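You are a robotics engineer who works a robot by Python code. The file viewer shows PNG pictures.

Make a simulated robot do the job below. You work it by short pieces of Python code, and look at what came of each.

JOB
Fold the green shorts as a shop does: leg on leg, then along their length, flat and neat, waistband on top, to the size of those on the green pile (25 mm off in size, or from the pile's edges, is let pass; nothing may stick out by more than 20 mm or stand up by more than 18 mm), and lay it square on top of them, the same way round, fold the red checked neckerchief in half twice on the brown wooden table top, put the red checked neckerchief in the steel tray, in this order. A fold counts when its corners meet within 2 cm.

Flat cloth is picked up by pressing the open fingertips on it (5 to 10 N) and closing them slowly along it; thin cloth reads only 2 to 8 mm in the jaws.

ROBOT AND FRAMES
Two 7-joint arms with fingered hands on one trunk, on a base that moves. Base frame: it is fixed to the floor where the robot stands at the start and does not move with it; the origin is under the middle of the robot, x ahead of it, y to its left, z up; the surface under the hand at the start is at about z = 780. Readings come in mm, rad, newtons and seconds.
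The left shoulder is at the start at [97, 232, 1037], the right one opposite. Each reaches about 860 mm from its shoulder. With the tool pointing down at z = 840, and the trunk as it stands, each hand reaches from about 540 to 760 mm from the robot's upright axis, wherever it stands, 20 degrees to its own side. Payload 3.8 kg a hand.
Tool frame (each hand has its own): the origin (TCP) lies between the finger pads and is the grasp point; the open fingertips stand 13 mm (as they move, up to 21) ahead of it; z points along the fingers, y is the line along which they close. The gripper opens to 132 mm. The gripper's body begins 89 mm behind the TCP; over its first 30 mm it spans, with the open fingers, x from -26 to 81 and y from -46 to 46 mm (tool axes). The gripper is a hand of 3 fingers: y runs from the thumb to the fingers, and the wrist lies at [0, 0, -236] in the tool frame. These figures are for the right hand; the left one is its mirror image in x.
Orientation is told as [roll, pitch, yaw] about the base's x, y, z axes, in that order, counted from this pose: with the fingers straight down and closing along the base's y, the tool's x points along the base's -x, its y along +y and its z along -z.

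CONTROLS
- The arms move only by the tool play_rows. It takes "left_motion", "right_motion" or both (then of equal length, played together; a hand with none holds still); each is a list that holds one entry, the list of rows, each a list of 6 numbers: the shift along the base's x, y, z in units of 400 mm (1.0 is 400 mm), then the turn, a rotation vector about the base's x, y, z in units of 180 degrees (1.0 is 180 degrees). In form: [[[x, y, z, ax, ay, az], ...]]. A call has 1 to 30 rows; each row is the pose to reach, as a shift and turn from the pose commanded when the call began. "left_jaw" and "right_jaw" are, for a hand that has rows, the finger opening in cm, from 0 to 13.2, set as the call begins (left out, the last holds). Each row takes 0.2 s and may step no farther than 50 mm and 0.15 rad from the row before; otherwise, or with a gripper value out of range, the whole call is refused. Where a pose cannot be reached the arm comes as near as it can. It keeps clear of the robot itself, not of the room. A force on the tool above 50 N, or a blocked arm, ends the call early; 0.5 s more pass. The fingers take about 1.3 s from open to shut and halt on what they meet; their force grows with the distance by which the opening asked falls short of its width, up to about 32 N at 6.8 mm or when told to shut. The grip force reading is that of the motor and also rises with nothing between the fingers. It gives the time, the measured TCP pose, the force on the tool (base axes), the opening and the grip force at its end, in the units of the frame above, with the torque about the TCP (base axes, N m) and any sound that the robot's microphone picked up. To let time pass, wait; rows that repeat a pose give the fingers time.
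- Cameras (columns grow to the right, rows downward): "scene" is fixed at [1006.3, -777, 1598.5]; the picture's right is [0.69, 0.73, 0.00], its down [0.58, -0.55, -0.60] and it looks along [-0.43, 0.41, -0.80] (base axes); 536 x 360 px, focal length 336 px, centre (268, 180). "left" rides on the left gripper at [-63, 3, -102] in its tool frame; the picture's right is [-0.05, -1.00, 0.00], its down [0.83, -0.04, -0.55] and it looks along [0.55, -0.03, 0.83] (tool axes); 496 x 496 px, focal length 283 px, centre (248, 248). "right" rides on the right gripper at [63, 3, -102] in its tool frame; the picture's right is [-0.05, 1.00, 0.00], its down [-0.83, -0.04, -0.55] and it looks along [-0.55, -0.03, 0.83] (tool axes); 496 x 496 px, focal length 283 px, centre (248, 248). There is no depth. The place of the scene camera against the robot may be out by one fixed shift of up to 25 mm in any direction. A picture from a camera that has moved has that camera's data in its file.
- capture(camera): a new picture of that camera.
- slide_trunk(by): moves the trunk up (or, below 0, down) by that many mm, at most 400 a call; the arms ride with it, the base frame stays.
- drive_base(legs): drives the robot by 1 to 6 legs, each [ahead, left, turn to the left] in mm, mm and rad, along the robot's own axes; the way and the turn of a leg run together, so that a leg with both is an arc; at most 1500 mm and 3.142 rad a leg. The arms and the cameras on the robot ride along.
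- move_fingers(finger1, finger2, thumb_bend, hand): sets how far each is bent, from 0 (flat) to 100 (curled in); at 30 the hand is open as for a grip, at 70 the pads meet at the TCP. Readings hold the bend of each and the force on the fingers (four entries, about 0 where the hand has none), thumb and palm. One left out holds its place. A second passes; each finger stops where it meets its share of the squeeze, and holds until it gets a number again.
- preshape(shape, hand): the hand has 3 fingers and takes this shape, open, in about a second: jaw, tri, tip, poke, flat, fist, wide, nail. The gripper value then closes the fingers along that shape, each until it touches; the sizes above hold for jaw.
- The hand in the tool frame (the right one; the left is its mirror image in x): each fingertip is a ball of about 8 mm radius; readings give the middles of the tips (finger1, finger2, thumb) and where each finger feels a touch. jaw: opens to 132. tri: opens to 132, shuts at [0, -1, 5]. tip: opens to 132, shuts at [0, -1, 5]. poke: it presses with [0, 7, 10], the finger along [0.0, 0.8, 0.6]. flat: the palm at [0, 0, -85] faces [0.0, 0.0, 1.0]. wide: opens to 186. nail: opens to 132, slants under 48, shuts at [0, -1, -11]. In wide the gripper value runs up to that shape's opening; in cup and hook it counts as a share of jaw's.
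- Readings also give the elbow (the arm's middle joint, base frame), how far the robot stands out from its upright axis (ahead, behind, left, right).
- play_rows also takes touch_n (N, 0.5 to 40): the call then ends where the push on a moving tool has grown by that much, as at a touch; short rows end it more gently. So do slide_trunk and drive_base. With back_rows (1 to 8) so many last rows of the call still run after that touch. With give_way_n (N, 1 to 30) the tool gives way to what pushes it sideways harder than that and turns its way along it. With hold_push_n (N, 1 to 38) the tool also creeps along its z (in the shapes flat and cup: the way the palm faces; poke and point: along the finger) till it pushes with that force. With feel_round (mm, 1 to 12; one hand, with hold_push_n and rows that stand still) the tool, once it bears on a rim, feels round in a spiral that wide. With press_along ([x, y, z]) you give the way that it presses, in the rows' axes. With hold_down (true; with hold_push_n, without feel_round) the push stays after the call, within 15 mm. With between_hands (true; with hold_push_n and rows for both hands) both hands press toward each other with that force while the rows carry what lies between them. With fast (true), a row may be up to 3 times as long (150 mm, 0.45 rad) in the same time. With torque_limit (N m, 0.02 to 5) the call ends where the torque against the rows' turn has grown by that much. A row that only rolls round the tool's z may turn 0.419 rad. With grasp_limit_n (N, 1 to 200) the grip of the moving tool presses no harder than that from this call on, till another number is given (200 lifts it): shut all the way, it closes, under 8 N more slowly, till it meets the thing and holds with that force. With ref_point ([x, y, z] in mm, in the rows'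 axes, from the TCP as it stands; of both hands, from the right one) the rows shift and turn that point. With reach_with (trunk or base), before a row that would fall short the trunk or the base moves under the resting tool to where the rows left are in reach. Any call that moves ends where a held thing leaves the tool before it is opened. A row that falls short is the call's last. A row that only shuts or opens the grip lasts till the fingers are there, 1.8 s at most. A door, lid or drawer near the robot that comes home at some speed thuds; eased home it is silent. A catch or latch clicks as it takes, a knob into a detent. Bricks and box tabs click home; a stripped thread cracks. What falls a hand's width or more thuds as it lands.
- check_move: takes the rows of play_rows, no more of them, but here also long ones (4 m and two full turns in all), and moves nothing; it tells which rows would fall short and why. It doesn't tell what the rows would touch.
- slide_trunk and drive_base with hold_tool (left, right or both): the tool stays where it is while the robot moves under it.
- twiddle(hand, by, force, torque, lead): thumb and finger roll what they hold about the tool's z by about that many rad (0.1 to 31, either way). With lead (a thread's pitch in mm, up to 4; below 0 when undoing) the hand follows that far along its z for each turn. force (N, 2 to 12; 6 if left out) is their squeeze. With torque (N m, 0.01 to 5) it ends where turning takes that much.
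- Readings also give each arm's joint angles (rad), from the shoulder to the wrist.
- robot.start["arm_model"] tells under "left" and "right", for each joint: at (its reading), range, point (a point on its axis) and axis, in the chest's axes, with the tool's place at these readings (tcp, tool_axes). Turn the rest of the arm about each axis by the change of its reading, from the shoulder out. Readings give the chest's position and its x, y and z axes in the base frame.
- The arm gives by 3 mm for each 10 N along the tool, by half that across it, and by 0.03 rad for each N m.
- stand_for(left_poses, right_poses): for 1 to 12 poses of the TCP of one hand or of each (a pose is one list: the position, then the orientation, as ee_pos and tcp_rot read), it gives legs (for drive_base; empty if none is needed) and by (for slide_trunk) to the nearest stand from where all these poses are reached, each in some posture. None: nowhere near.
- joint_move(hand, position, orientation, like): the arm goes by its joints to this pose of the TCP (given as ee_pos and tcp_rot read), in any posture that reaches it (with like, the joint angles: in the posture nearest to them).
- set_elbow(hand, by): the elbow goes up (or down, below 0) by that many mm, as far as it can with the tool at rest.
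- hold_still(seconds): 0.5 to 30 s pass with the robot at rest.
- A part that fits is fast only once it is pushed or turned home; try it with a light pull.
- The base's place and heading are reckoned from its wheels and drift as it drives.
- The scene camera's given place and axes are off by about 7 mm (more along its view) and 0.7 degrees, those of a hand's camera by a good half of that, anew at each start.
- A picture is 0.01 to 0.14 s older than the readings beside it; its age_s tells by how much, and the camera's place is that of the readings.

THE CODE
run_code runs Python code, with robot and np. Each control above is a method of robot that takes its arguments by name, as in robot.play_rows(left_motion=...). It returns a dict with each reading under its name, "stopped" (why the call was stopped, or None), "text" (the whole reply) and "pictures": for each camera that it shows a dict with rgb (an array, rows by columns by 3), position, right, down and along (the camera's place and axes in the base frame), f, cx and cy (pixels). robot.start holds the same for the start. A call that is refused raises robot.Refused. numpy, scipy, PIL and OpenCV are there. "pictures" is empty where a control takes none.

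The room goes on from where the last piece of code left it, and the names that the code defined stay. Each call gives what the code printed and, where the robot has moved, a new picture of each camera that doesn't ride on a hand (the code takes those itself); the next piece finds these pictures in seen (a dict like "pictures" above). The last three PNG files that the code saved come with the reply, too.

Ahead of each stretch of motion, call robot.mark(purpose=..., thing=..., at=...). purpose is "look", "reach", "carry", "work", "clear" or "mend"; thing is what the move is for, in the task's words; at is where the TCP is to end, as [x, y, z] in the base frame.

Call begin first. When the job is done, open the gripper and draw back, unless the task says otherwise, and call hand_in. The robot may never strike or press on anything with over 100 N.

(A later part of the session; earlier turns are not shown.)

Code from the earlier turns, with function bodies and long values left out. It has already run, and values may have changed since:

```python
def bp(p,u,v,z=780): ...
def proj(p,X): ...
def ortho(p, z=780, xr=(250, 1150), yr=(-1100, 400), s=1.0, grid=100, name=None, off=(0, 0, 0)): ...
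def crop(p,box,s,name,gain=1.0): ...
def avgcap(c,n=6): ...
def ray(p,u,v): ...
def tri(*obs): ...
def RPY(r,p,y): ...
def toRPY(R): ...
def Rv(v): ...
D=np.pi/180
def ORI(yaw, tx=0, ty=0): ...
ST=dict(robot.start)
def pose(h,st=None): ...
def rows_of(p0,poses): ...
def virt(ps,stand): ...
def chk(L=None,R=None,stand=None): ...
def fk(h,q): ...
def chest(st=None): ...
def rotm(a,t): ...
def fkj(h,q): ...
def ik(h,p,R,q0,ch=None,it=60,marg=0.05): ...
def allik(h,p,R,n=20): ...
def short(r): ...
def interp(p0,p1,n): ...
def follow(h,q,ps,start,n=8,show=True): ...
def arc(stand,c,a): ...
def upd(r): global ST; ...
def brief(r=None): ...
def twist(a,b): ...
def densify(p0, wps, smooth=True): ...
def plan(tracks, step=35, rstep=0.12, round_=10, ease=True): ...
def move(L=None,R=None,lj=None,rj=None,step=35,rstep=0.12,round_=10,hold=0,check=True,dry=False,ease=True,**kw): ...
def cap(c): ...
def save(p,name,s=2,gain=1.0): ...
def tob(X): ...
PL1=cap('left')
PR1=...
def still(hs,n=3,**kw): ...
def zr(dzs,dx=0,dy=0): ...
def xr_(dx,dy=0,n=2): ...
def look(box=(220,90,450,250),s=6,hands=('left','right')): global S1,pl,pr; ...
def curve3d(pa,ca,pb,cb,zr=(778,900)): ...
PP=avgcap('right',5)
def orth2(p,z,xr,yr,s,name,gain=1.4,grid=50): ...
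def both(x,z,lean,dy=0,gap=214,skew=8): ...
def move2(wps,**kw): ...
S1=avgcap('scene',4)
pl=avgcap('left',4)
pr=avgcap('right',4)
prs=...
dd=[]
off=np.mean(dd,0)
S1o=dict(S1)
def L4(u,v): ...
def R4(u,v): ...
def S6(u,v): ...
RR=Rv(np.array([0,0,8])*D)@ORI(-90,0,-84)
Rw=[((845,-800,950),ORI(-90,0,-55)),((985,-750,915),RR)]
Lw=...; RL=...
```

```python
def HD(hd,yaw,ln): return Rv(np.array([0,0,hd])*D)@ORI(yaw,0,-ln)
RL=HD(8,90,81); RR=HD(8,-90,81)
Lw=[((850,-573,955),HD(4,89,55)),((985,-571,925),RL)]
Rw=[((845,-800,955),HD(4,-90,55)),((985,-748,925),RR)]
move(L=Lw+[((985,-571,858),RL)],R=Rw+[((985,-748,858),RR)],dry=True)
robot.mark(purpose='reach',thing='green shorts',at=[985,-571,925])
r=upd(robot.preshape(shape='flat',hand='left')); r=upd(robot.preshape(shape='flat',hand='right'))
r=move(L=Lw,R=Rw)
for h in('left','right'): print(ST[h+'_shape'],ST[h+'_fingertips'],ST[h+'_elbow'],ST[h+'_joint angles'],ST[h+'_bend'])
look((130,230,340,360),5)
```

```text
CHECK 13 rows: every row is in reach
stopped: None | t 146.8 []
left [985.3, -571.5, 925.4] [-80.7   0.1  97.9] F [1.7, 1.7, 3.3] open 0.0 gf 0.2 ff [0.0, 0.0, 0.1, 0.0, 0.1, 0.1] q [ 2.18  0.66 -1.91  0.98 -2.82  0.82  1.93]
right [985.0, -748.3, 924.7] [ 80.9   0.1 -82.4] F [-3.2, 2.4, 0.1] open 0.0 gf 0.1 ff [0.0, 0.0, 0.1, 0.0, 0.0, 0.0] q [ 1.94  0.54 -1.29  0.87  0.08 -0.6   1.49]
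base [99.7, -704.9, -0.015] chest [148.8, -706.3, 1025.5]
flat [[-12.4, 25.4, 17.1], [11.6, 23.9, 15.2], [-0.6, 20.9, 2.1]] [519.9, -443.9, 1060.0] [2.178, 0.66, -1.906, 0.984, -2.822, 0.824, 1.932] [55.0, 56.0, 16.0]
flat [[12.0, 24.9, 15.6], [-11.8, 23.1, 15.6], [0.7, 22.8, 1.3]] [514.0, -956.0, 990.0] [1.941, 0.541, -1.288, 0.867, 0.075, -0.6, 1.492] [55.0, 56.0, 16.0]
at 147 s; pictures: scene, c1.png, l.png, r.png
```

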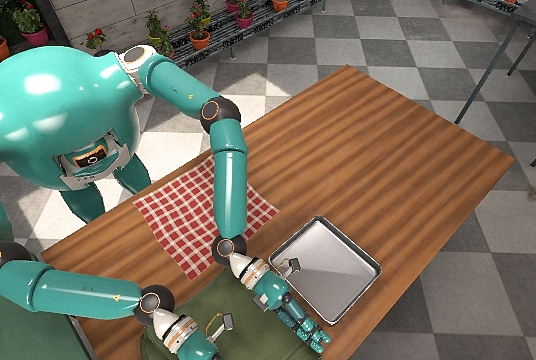

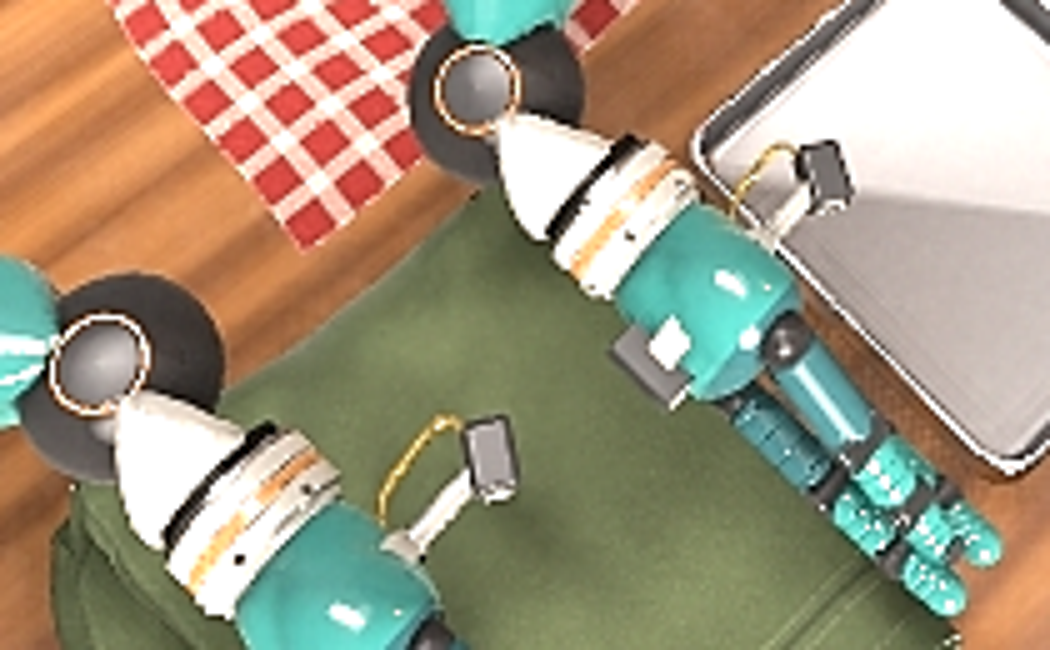

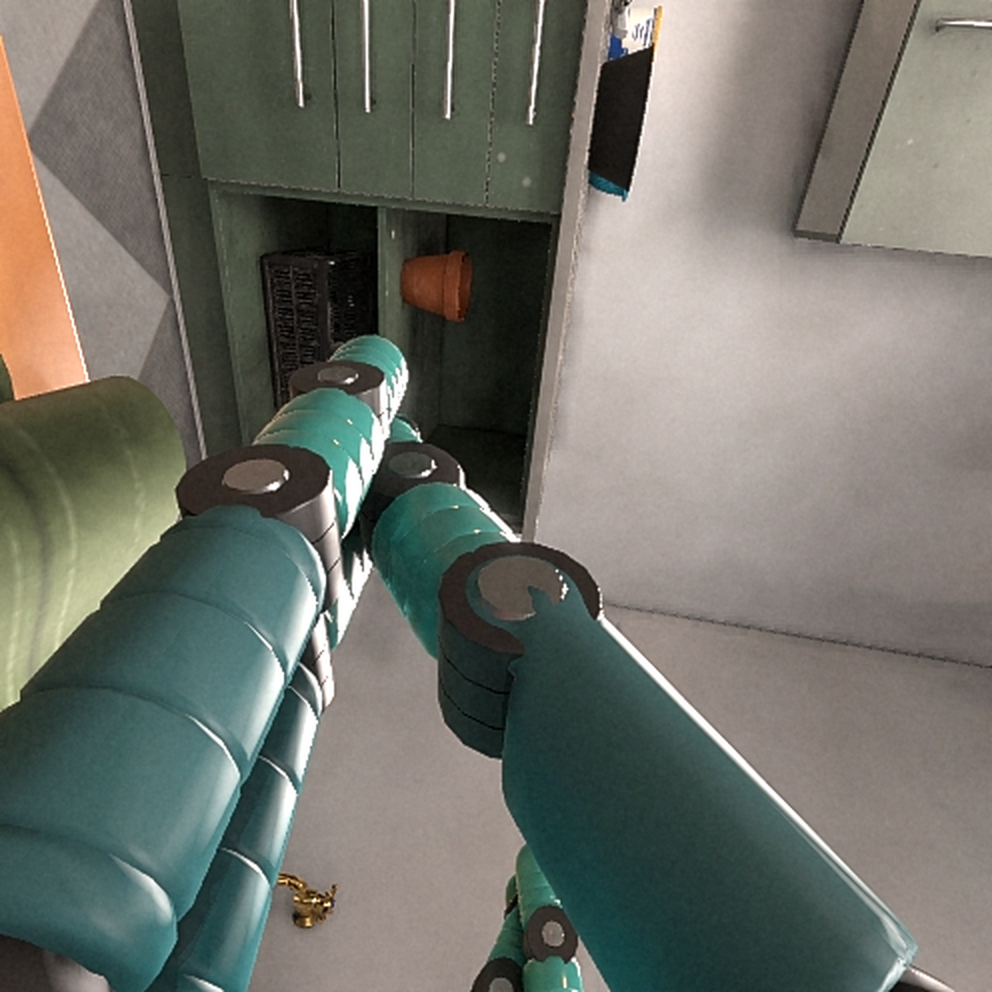

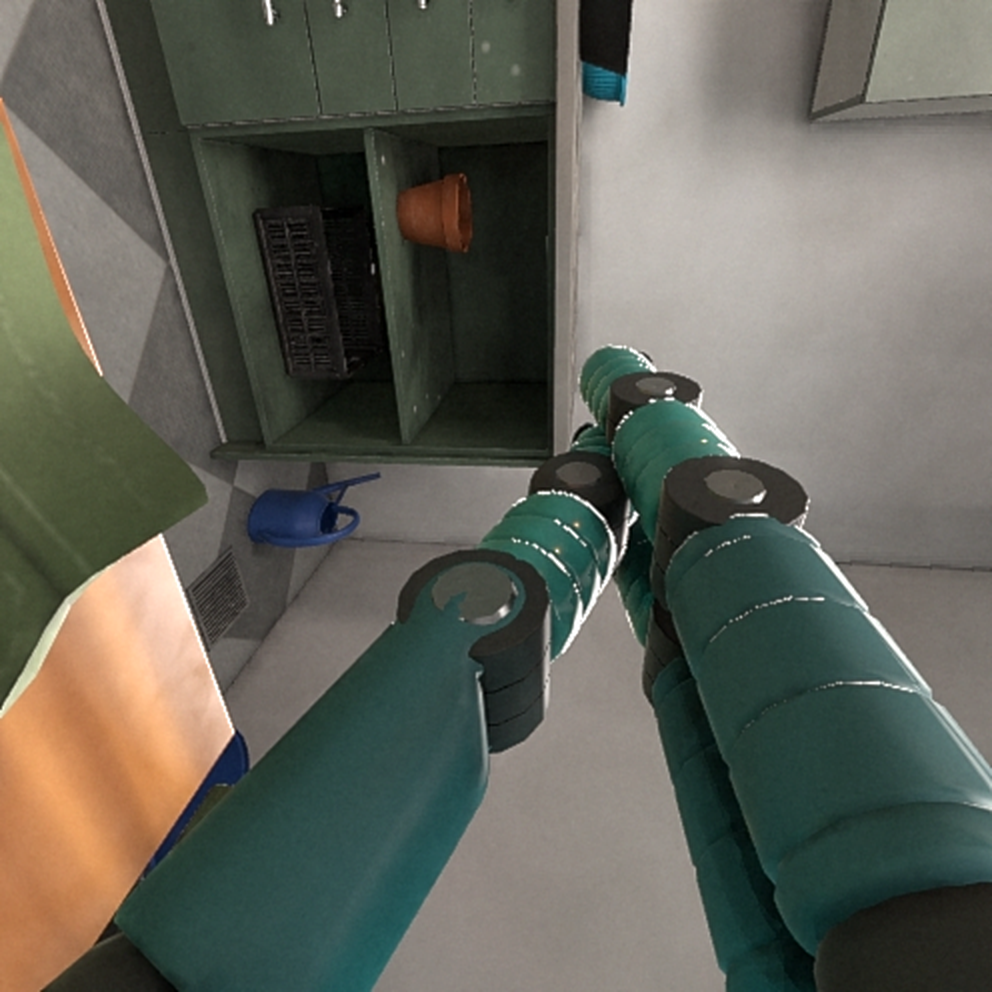

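```python
pl2,pr2=pl,pr
import pickle
def camfrom(pos,R,hand):
    s=1 if hand=='right' else -1
    return None
# old cameras (from the pose before): rebuild by rigid motion of the hand
def moved(p,h,pos0,R0):
    P1,R1=pose(h); M=R0@R1.T
    q=dict(p); q['position']=np.array(pos0)+M@(np.array(p['position'])-P1)
    for k in('right','down','along'): q[k]=M@np.array(p[k])
    return q
pro=moved(pr,'right',(686,-832,959),ORI(-92,0,-25)); plo=moved(pl,'left',(693.5,-572.8,958),ORI(88,0,-25))
print(pro['position'],pro['along'],plo['position'],plo['along'])
print('corner',tri((pro,494.1,24.1),(pr,103.2,248.3)))
print('lower layer corner',tri((pro,180+1050/4,197/4),(pr,38,297)))
print('roll',tri((plo,200+1010/4,95+130/4),(pl,65,189)),tri((plo,200+1024/4,95+170/4),(pl,90,222)))
for z in(805,815,825): print(z,bp(pr,50,187,z).round(),bp(pr,0,55,z).round())
for ln in(73,60,55):
    move(R=[((995,-750,870),HD(8,-90,ln)),((995,-750,825),HD(8,-90,ln))],dry=True)
    move(L=[((1000,-571,890),HD(8,90,ln)),((1000,-571,845),HD(8,90,ln))],dry=True)
```

```text
[ 648.32751951 -769.27518481 1053.42294092] [ 0.30769899 -0.55280216 -0.77445123] [ 649.50513104 -509.69000178 1050.26879011] [ 0.35942393 -0.55541184 -0.7498877 ]
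corner (array([ 995.1, -761.8,  848. ]), [1.1, 1.1])
lower layer corner (array([ 972.7, -778.3,  821.1]), [0.7, 0.7])
roll (array([ 984.7, -563.3,  847.2]), [4.6, 4.6]) (array([ 984.2, -574.4,  855.9]), [2.2, 2.2])
805 [1018. -736.  805.] [1015. -673.  805.]
815 [1008. -733.  815.] [1005. -675.  815.]
825 [ 998. -730.  825.] [ 996. -677.  825.]
CHECK 5 rows: every row is in reach
CHECK 4 rows: every row is in reach
CHECK 6 rows: right hand would fall short: row 5, 6 (row 5: the arm is stretched; short by 14.0 mm and 0.0 rad; the last pose is in reach with the trunk moved by -50.0 mm; with reach_with the robot looks for a place from which the rows are in reach)
CHECK 6 rows: every row is in reach
CHECK 7 rows: right hand would fall short: row 5, 6, 7 (row 5: the arm is stretched; short by 14.0 mm and 0.052 rad; the last pose is in reach with the trunk moved by -50.0 mm; with reach_with the robot looks for a place from which the rows are in reach)
CHECK 7 rows: every row is in reach
at 147 s; pictures: scene
```

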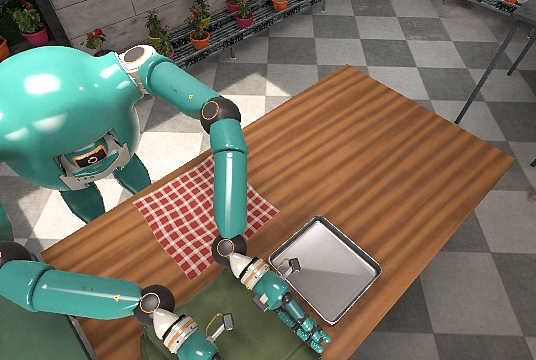

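```python
RL=HD(8,90,73); RR=HD(6,-90,55)
def Rt(x,y,z): return (np.array([x,y,z])-np.array([26.4,2.8,2.7]),RR)
Lw=[((998,-571,900),RL),((1000,-571,875),RL),((1000,-571,862),RL),((1000,-571,853),RL)]
Rw=[((955,-733,900),HD(7,-90,62)),Rt(966,-728,850),Rt(980,-742,826),Rt(995,-756,815)]
robot.mark(purpose='work',thing='green shorts',at=[1000,-571,846])
r=move(L=Lw,R=Rw,step=22)
if r is not None:
    r=still(('left','right'),6,hold_push_n=15,press_along=[0,0,-1]); print(r['text'][:600])
    look((130,230,340,360),5)
```

```text
stopped: None | t 149.1 []
left [999.6, -570.2, 852.8] [-73.2  -0.1  97.9] F [1.4, 1.5, 3.8] open 0.0 gf 0.1 ff [0.0, 0.1, 0.0, 0.0, 0.1, 0.0] q [ 2.09  0.53 -1.93  0.73 -2.65  0.66  1.82]
right [968.7, -758.9, 812.8] [ 54.9  -0.1 -83.8] F [-2.7, 2.0, 0.0] open 0.0 gf 0.1 ff [0.0, 0.0, 0.0, 0.0, 0.0, 0.0] q [ 1.97  0.42 -1.35  0.59  0.89 -0.65  0.84]
base [99.7, -704.9, -0.015] chest [149.0, -706.3, 1025.0]
stopped: None | t 150.8 []
left [998.8, -570.0, 844.5] [-73.5  -0.2  98. ] F [2.4, 1.9, 12.0] open 0.0 gf 0.1 ff [0.0, 0.1, 0.1, 0.0, 0.0, 0.1] q [ 2.06  0.52 -1.93  0.7  -2.67  0.65  1.83]
right [969.5, -759.0, 801.6] [ 55.8   0.1 -83.8] F [-0.7, 1.5, 13.3] open 0.0 gf 0.1 ff [0.0, 0.1, 0.0, 0.1, 0.0, 0.1] q [ 1.95  0.4  -1.35  0.55  0.86 -0.61  0.85]
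base [99.8, -704.9, -0.015] chest [146.9, -706.2, 1025.3]
t: 150.8
left_ee_pos: [998.8, -570.0, 844.5]
left_tcp_rot: [-1.283, -0.003, 1.711]
left_wrist_force: [2.4, 1.9, 12.0]
left_mean force: [1.26, 1.65, 8.2]
left_moment: [-0.15, 0.58, -0.27]
left_opening: 0.0
left_finger_force: 0.1
left_shape: flat
left_bend: [58.0, 62.0, 16.0]
left_finger forces: [0.0, 0.1, 0.1, 0.0, 0.0, 0.1]
left_fingertips: [[-12.0, 21.2, 15.6], [11.5, 13.7, 15.2], [-0.1, 21.8, 0.7]]
left_joint angles: [2.065, 0.515, -1.929, 0.695, -2.674, 0.649, 1.834]
left_elbow: [522.0, -479.1, 1010.1]
right_ee_pos: [969.5, -759.0, 801.6]
right_tcp_rot: [0.974, 0.002, -1.463]
right_wrist_fo
at 151 s; pictures: scene, c1.png, l.png, r.png
```

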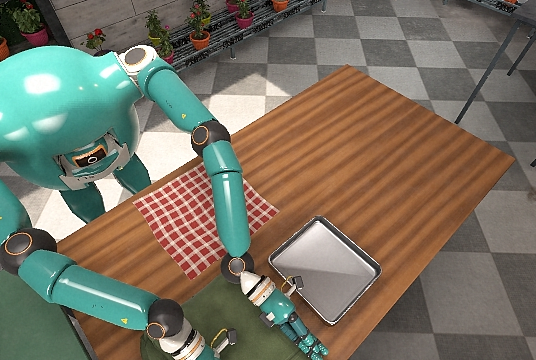

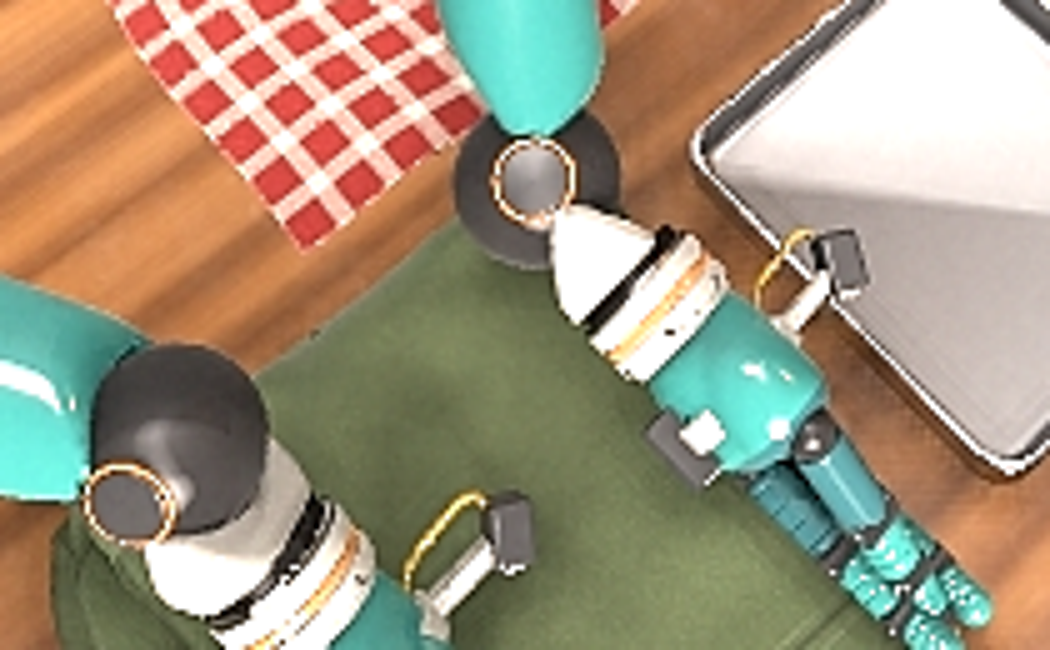

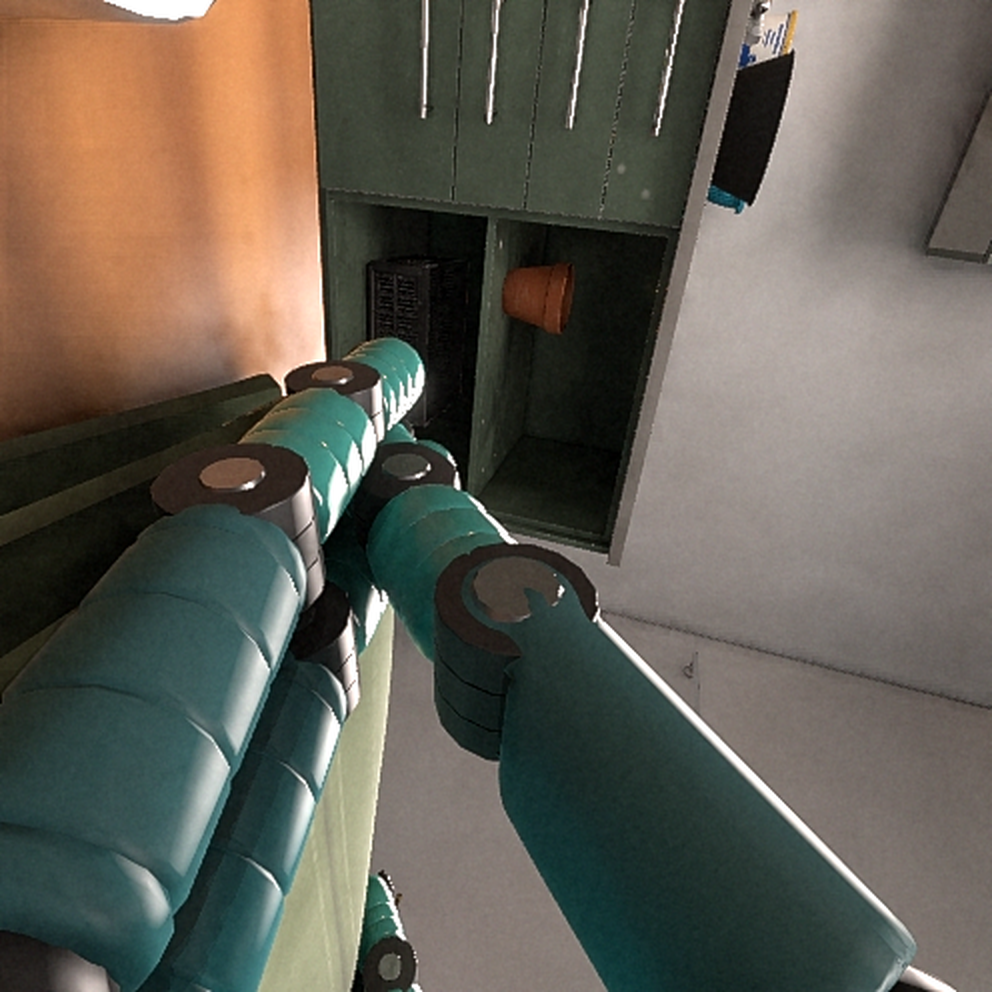

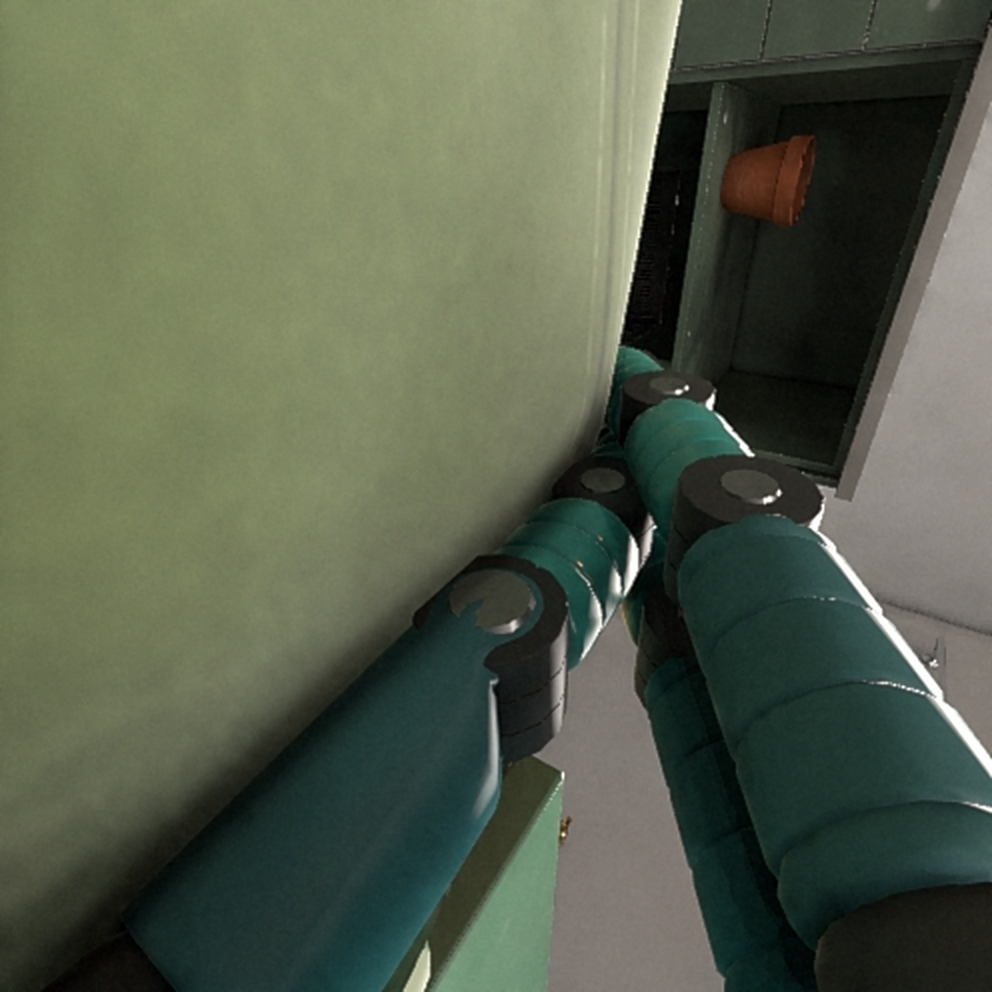

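```python
robot.mark(purpose='clear',thing='green shorts',at=[950,-570,925])
Lw=[((998,-570,885),RL),((950,-570,925),HD(6,90,66))]
Rw=[((969,-759,850),RR),((935,-765,905),RR)]
r=move(L=Lw,R=Rw,step=25)
look((130,230,340,360),5)
```

```text
stopped: None | t 152.6 []
left [951.0, -570.6, 918.5] [-65.6   0.3  96.2] F [1.7, 1.6, 3.3] open 0.0 gf 0.0 ff [0.1, 0.0, 0.0, 0.0, 0.0, 0.0] q [ 2.3   0.77 -1.92  1.16 -2.4   0.8   1.64]
right [934.4, -765.3, 895.9] [ 54.4   0.  -83.9] F [-2.5, 1.7, -0.3] open 0.0 gf 0.0 ff [0.0, 0.0, 0.0, 0.1, 0.0, 0.0] q [ 2.06  0.65 -1.34  1.01  0.87 -0.89  0.97]
base [99.8, -704.9, -0.015] chest [149.2, -706.1, 1023.7]
at 153 s; pictures: scene, c1.png, l.png, r.png
```

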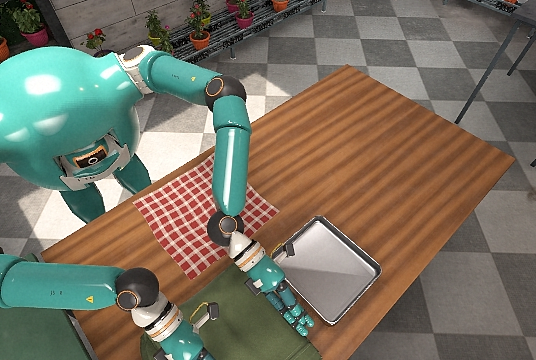

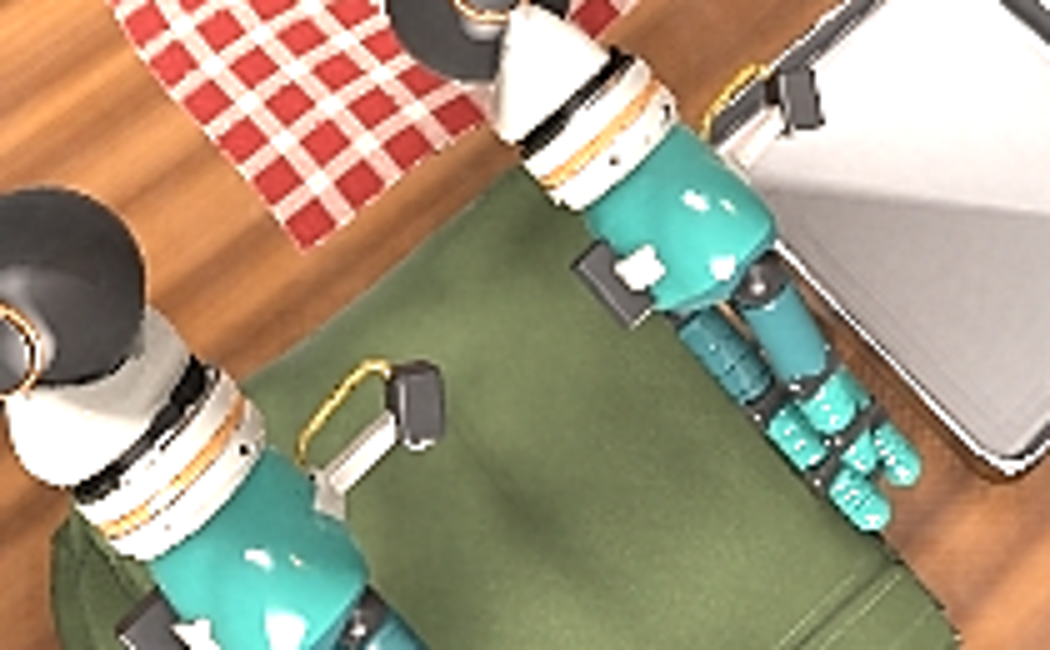

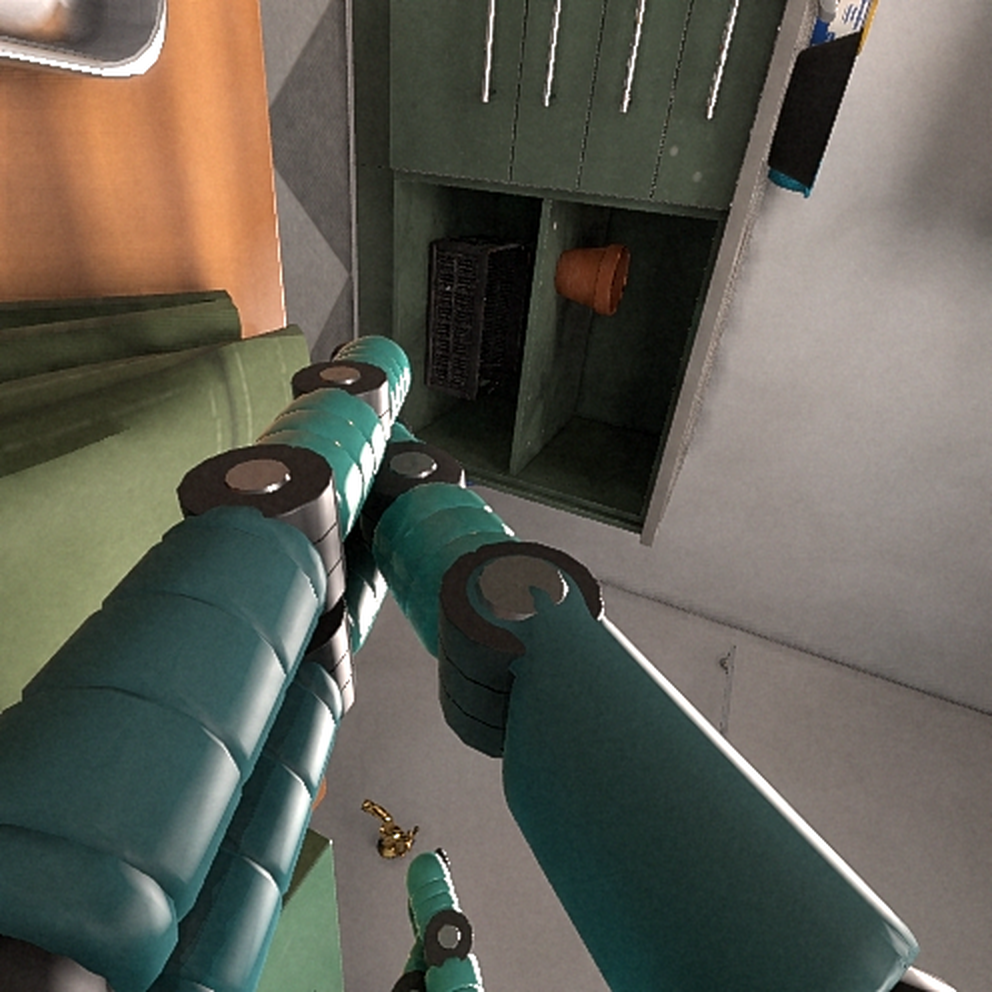

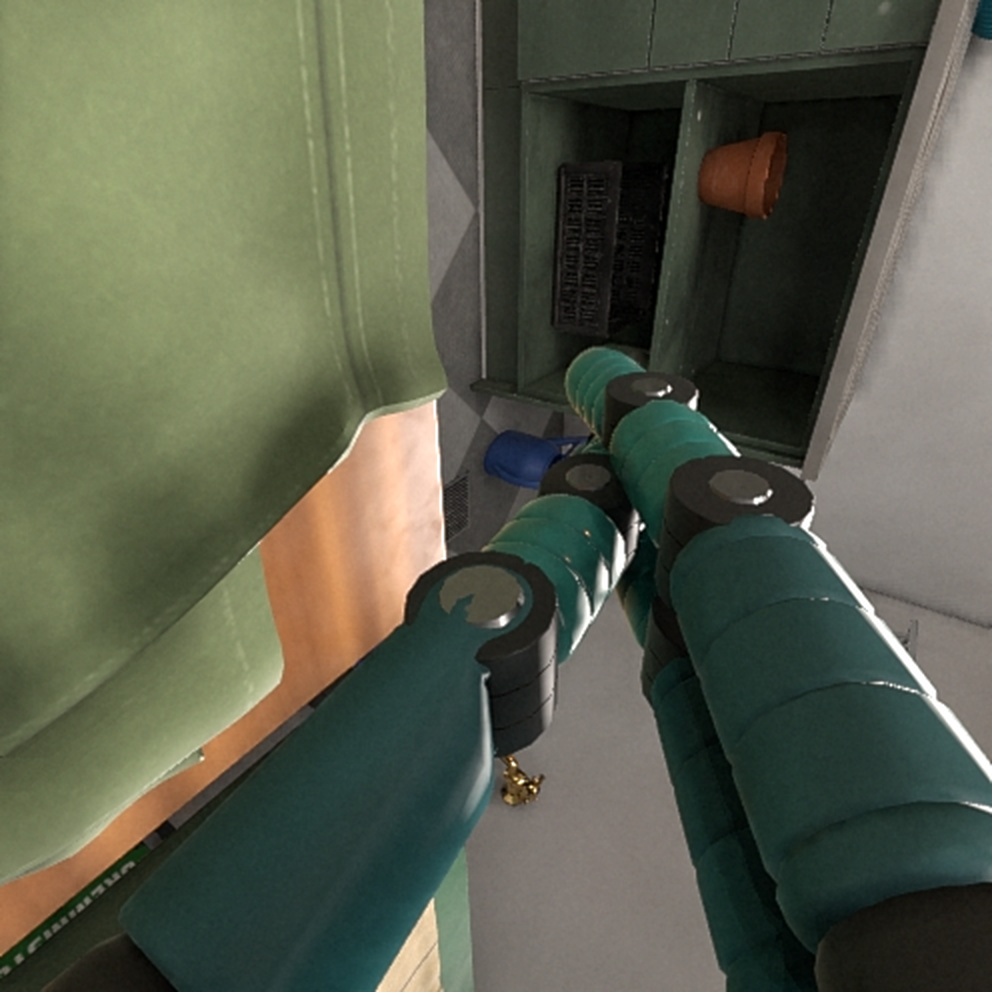

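```python
pl3,pr3=pl,pr
S1o=dict(S1); S1o['position']=np.array(S1['position'])+off
for z in (800,810,815,820,825,830,840):
    print(z,'corner',bp(pr,222.5,195,z).round(),'mid edge',bp(pr,212,50,z).round(),'seamend',bp(pr,183,207,z).round(),'| fold tip',bp(pl,149,163,z).round(),'top',bp(pl,155,180,z).round(),'pile',bp(pl,120,157,z).round())
print(tri((pl,117,172),(S1o,130+880/5,230+562/5)))
print('hem',tri((pr,141,335),(pro,180+820/4,590/4)),'hem2',tri((pr,101,380),(pro,180+728/4,635/4)))
crop(pl,(0,120,200,360),5,'l.png',1.8); crop(pr,(0,150,250,460),4,'r.png',1.2)
```

```text
800 corner [1031. -790.  800.] mid edge [1025. -686.  800.] seamend [ 984. -788.  800.] | fold tip [1027. -572.  800.] top [1032. -586.  800.] pile [ 999. -563.  800.]
810 corner [1019. -785.  810.] mid edge [1014. -687.  810.] seamend [ 976. -783.  810.] | fold tip [1015. -568.  810.] top [1021. -582.  810.] pile [ 989. -561.  810.]
815 corner [1013. -783.  815.] mid edge [1008. -688.  815.] seamend [ 972. -780.  815.] | fold tip [1010. -567.  815.] top [1015. -580.  815.] pile [ 985. -559.  815.]
820 corner [1007. -780.  820.] mid edge [1002. -689.  820.] seamend [ 967. -778.  820.] | fold tip [1004. -565.  820.] top [1009. -577.  820.] pile [ 980. -558.  820.]
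825 corner [1002. -778.  825.] mid edge [ 997. -690.  825.] seamend [ 963. -776.  825.] | fold tip [ 999. -563.  825.] top [1003. -575.  825.] pile [ 975. -556.  825.]
830 corner [ 996. -775.  830.] mid edge [ 991. -691.  830.] seamend [ 959. -773.  830.] | fold tip [ 993. -561.  830.] top [ 998. -573.  830.] pile [ 971. -555.  830.]
840 corner [ 984. -770.  840.] mid edge [ 980. -692.  840.] seamend [ 950. -768.  840.] | fold tip [ 982. -558.  840.] top [ 986. -569.  840.] pile [ 961. -552.  840.]
(array([ 972.1, -575.3,  817.8]), [10.4, 10.4])
hem (array([ 925.7, -866.7,  810.5]), [1.8, 1.8]) hem2 (array([ 889.6, -872.1,  815.4]), [0.2, 0.2])
at 153 s; pictures: l.png, r.png
```

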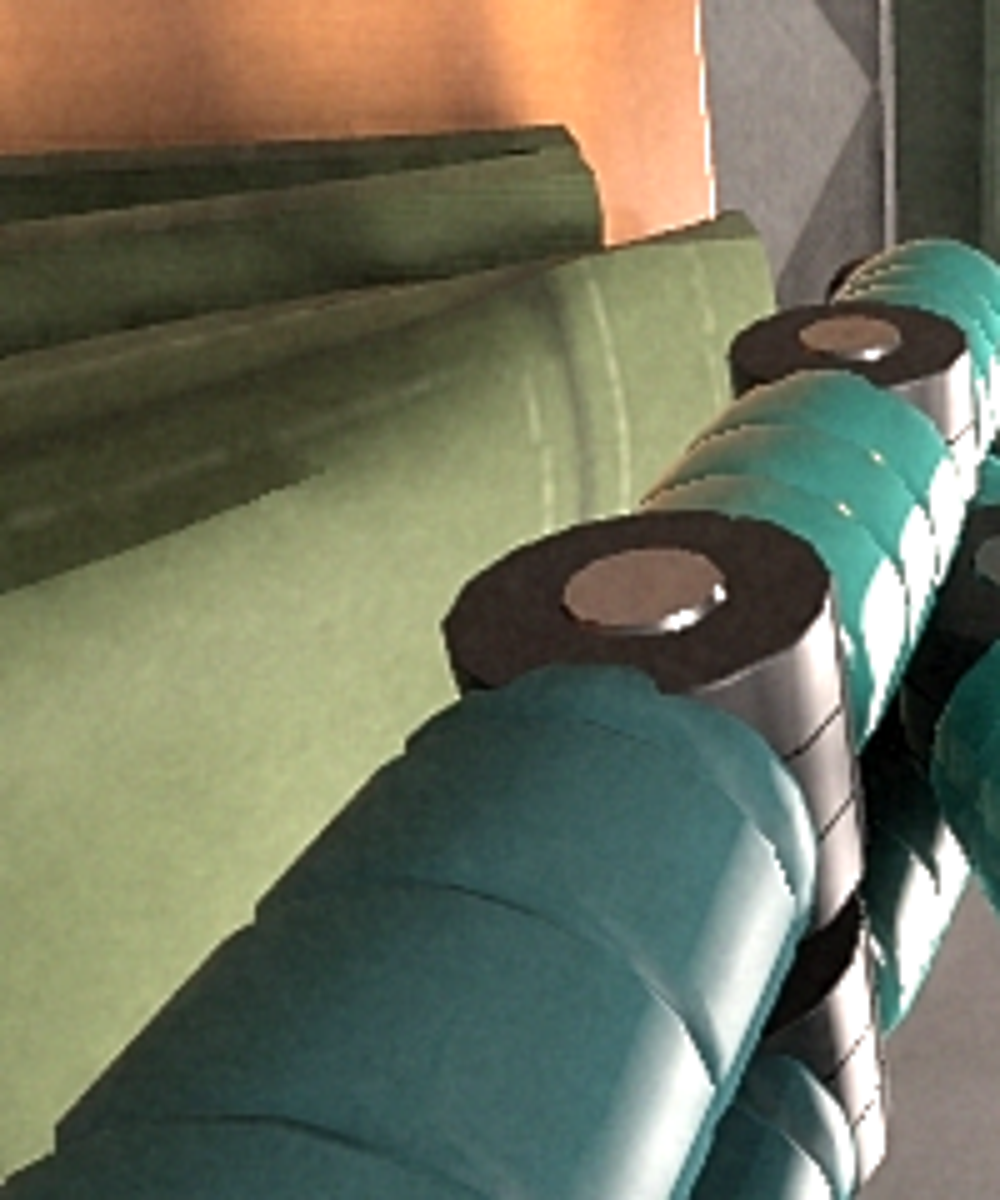

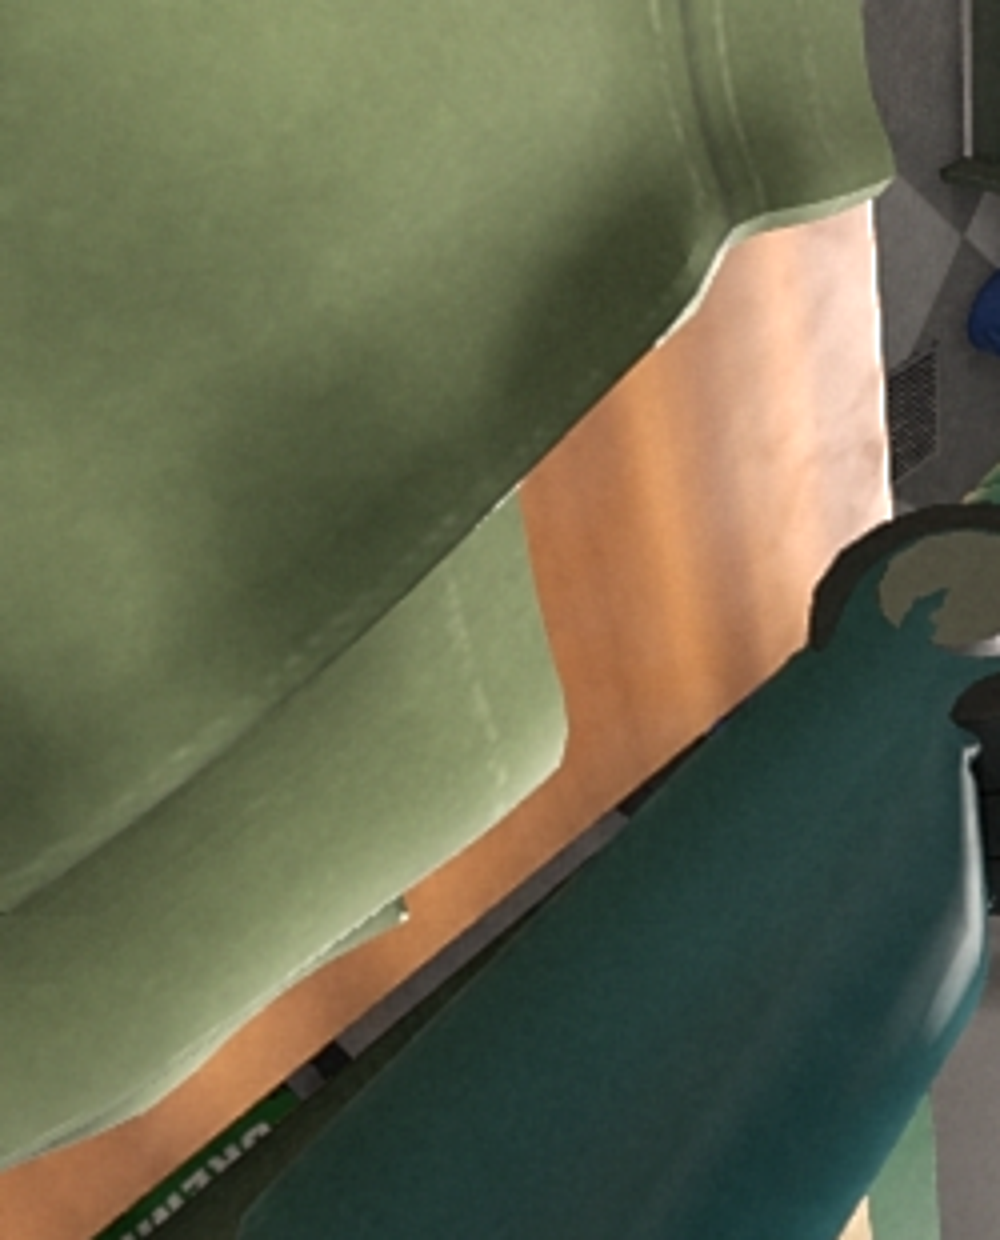

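```python
for z in (785,790,800,810,815): print(z,bp(pr,101,379.5,z).round(),bp(pro,180+728/4-.4,635/4-.4,z).round())
save(PP,'s.png',2,1.3); print(PP['position'],PP['along'])
crop(pr,(0,320,150,460),7,'r.png',1.1)
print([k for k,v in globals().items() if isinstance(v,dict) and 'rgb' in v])
```

```text
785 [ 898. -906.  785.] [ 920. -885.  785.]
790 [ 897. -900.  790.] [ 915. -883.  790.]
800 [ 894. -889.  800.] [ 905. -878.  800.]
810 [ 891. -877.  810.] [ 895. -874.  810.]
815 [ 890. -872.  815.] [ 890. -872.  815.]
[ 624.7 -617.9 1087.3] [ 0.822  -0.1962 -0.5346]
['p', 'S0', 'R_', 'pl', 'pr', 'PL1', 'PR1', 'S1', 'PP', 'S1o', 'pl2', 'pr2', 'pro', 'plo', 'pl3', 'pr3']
at 153 s; pictures: s.png, r.png
```

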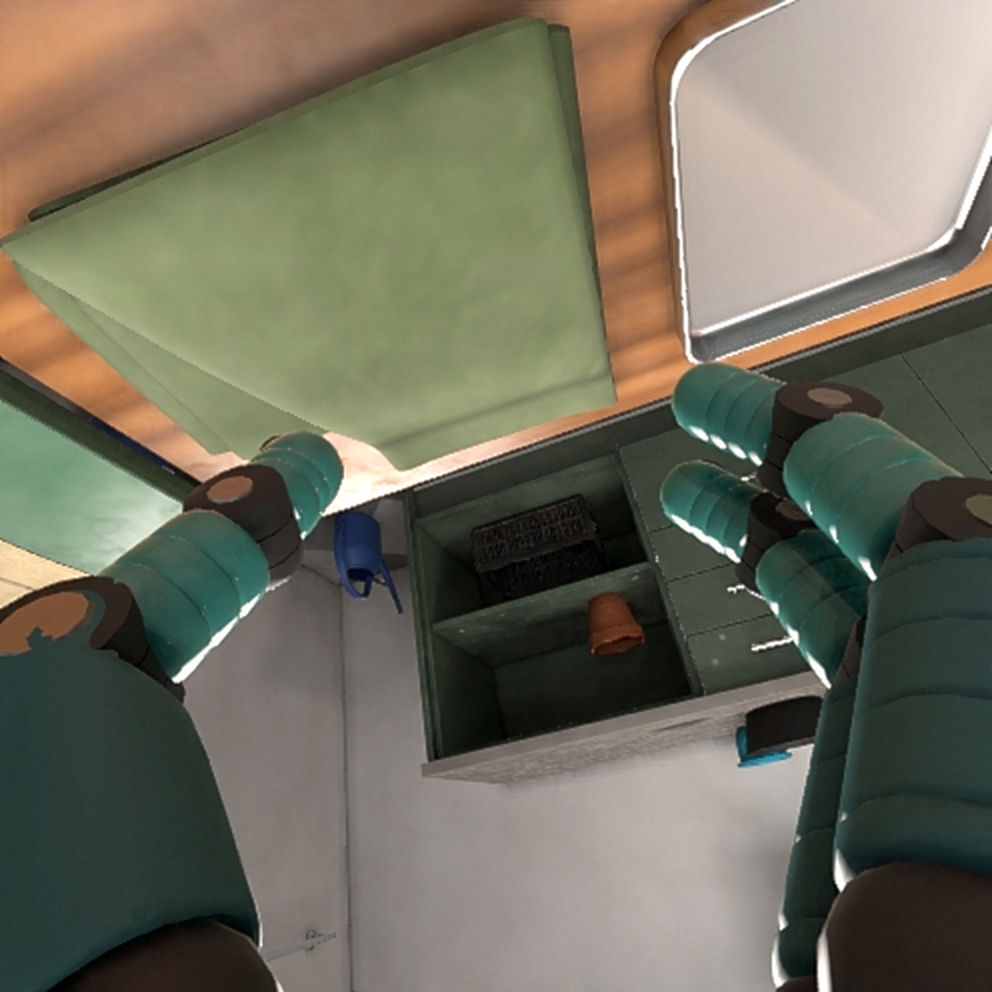

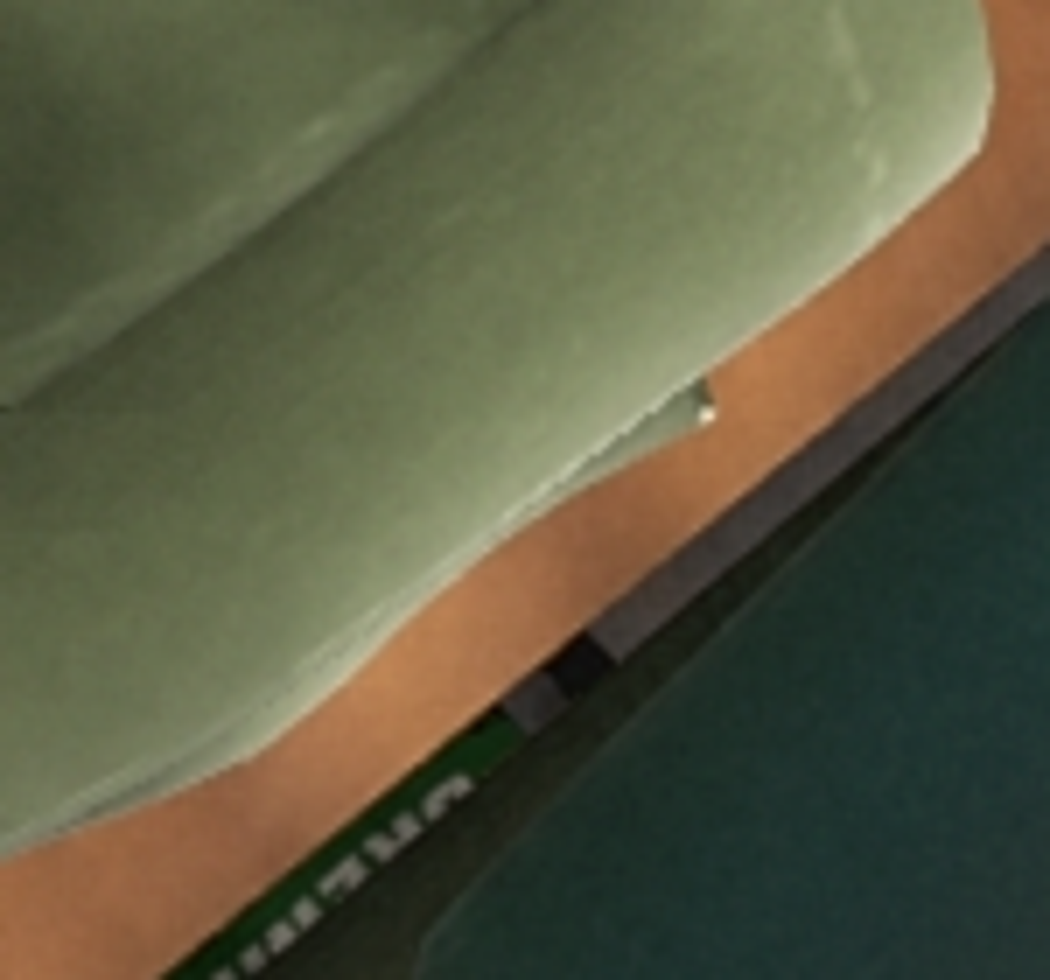

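```python
pts=dict(wl=(615,403),wr=(402,470),fl=(543,18),fr=(0,243),hemlow=(214,454),side=(270,410),band=(377,447))
for z in (796,802,808):
    P={k:bp(PP,u/2-.25,v/2-.25,z) for k,(u,v) in pts.items()}
    print(z,{k:v[:2].round().tolist() for k,v in P.items()},'waist',np.linalg.norm(P['wl']-P['wr']).round())
orth2(PP,802,(650,1060),(-920,-480),2,'s.png',1.3)
save(PL1,'l.png',2,1.4); save(PR1,'r.png',2,1.2)
```

```text
796 {'wl': [995.0, -596.0], 'wr': [987.0, -782.0], 'fl': [733.0, -586.0], 'fr': [717.0, -864.0], 'hemlow': [895.0, -894.0], 'side': [875.0, -829.0], 'band': [949.0, -785.0]} waist 186.0
802 {'wl': [987.0, -596.0], 'wr': [980.0, -779.0], 'fl': [730.0, -587.0], 'fr': [715.0, -859.0], 'hemlow': [889.0, -888.0], 'side': [870.0, -824.0], 'band': [942.0, -781.0]} waist 183.0
808 {'wl': [980.0, -597.0], 'wr': [972.0, -775.0], 'fl': [728.0, -587.0], 'fr': [713.0, -854.0], 'hemlow': [884.0, -883.0], 'side': [864.0, -820.0], 'band': [936.0, -778.0]} waist 179.0
at 153 s; pictures: s.png, l.png, r.png
```

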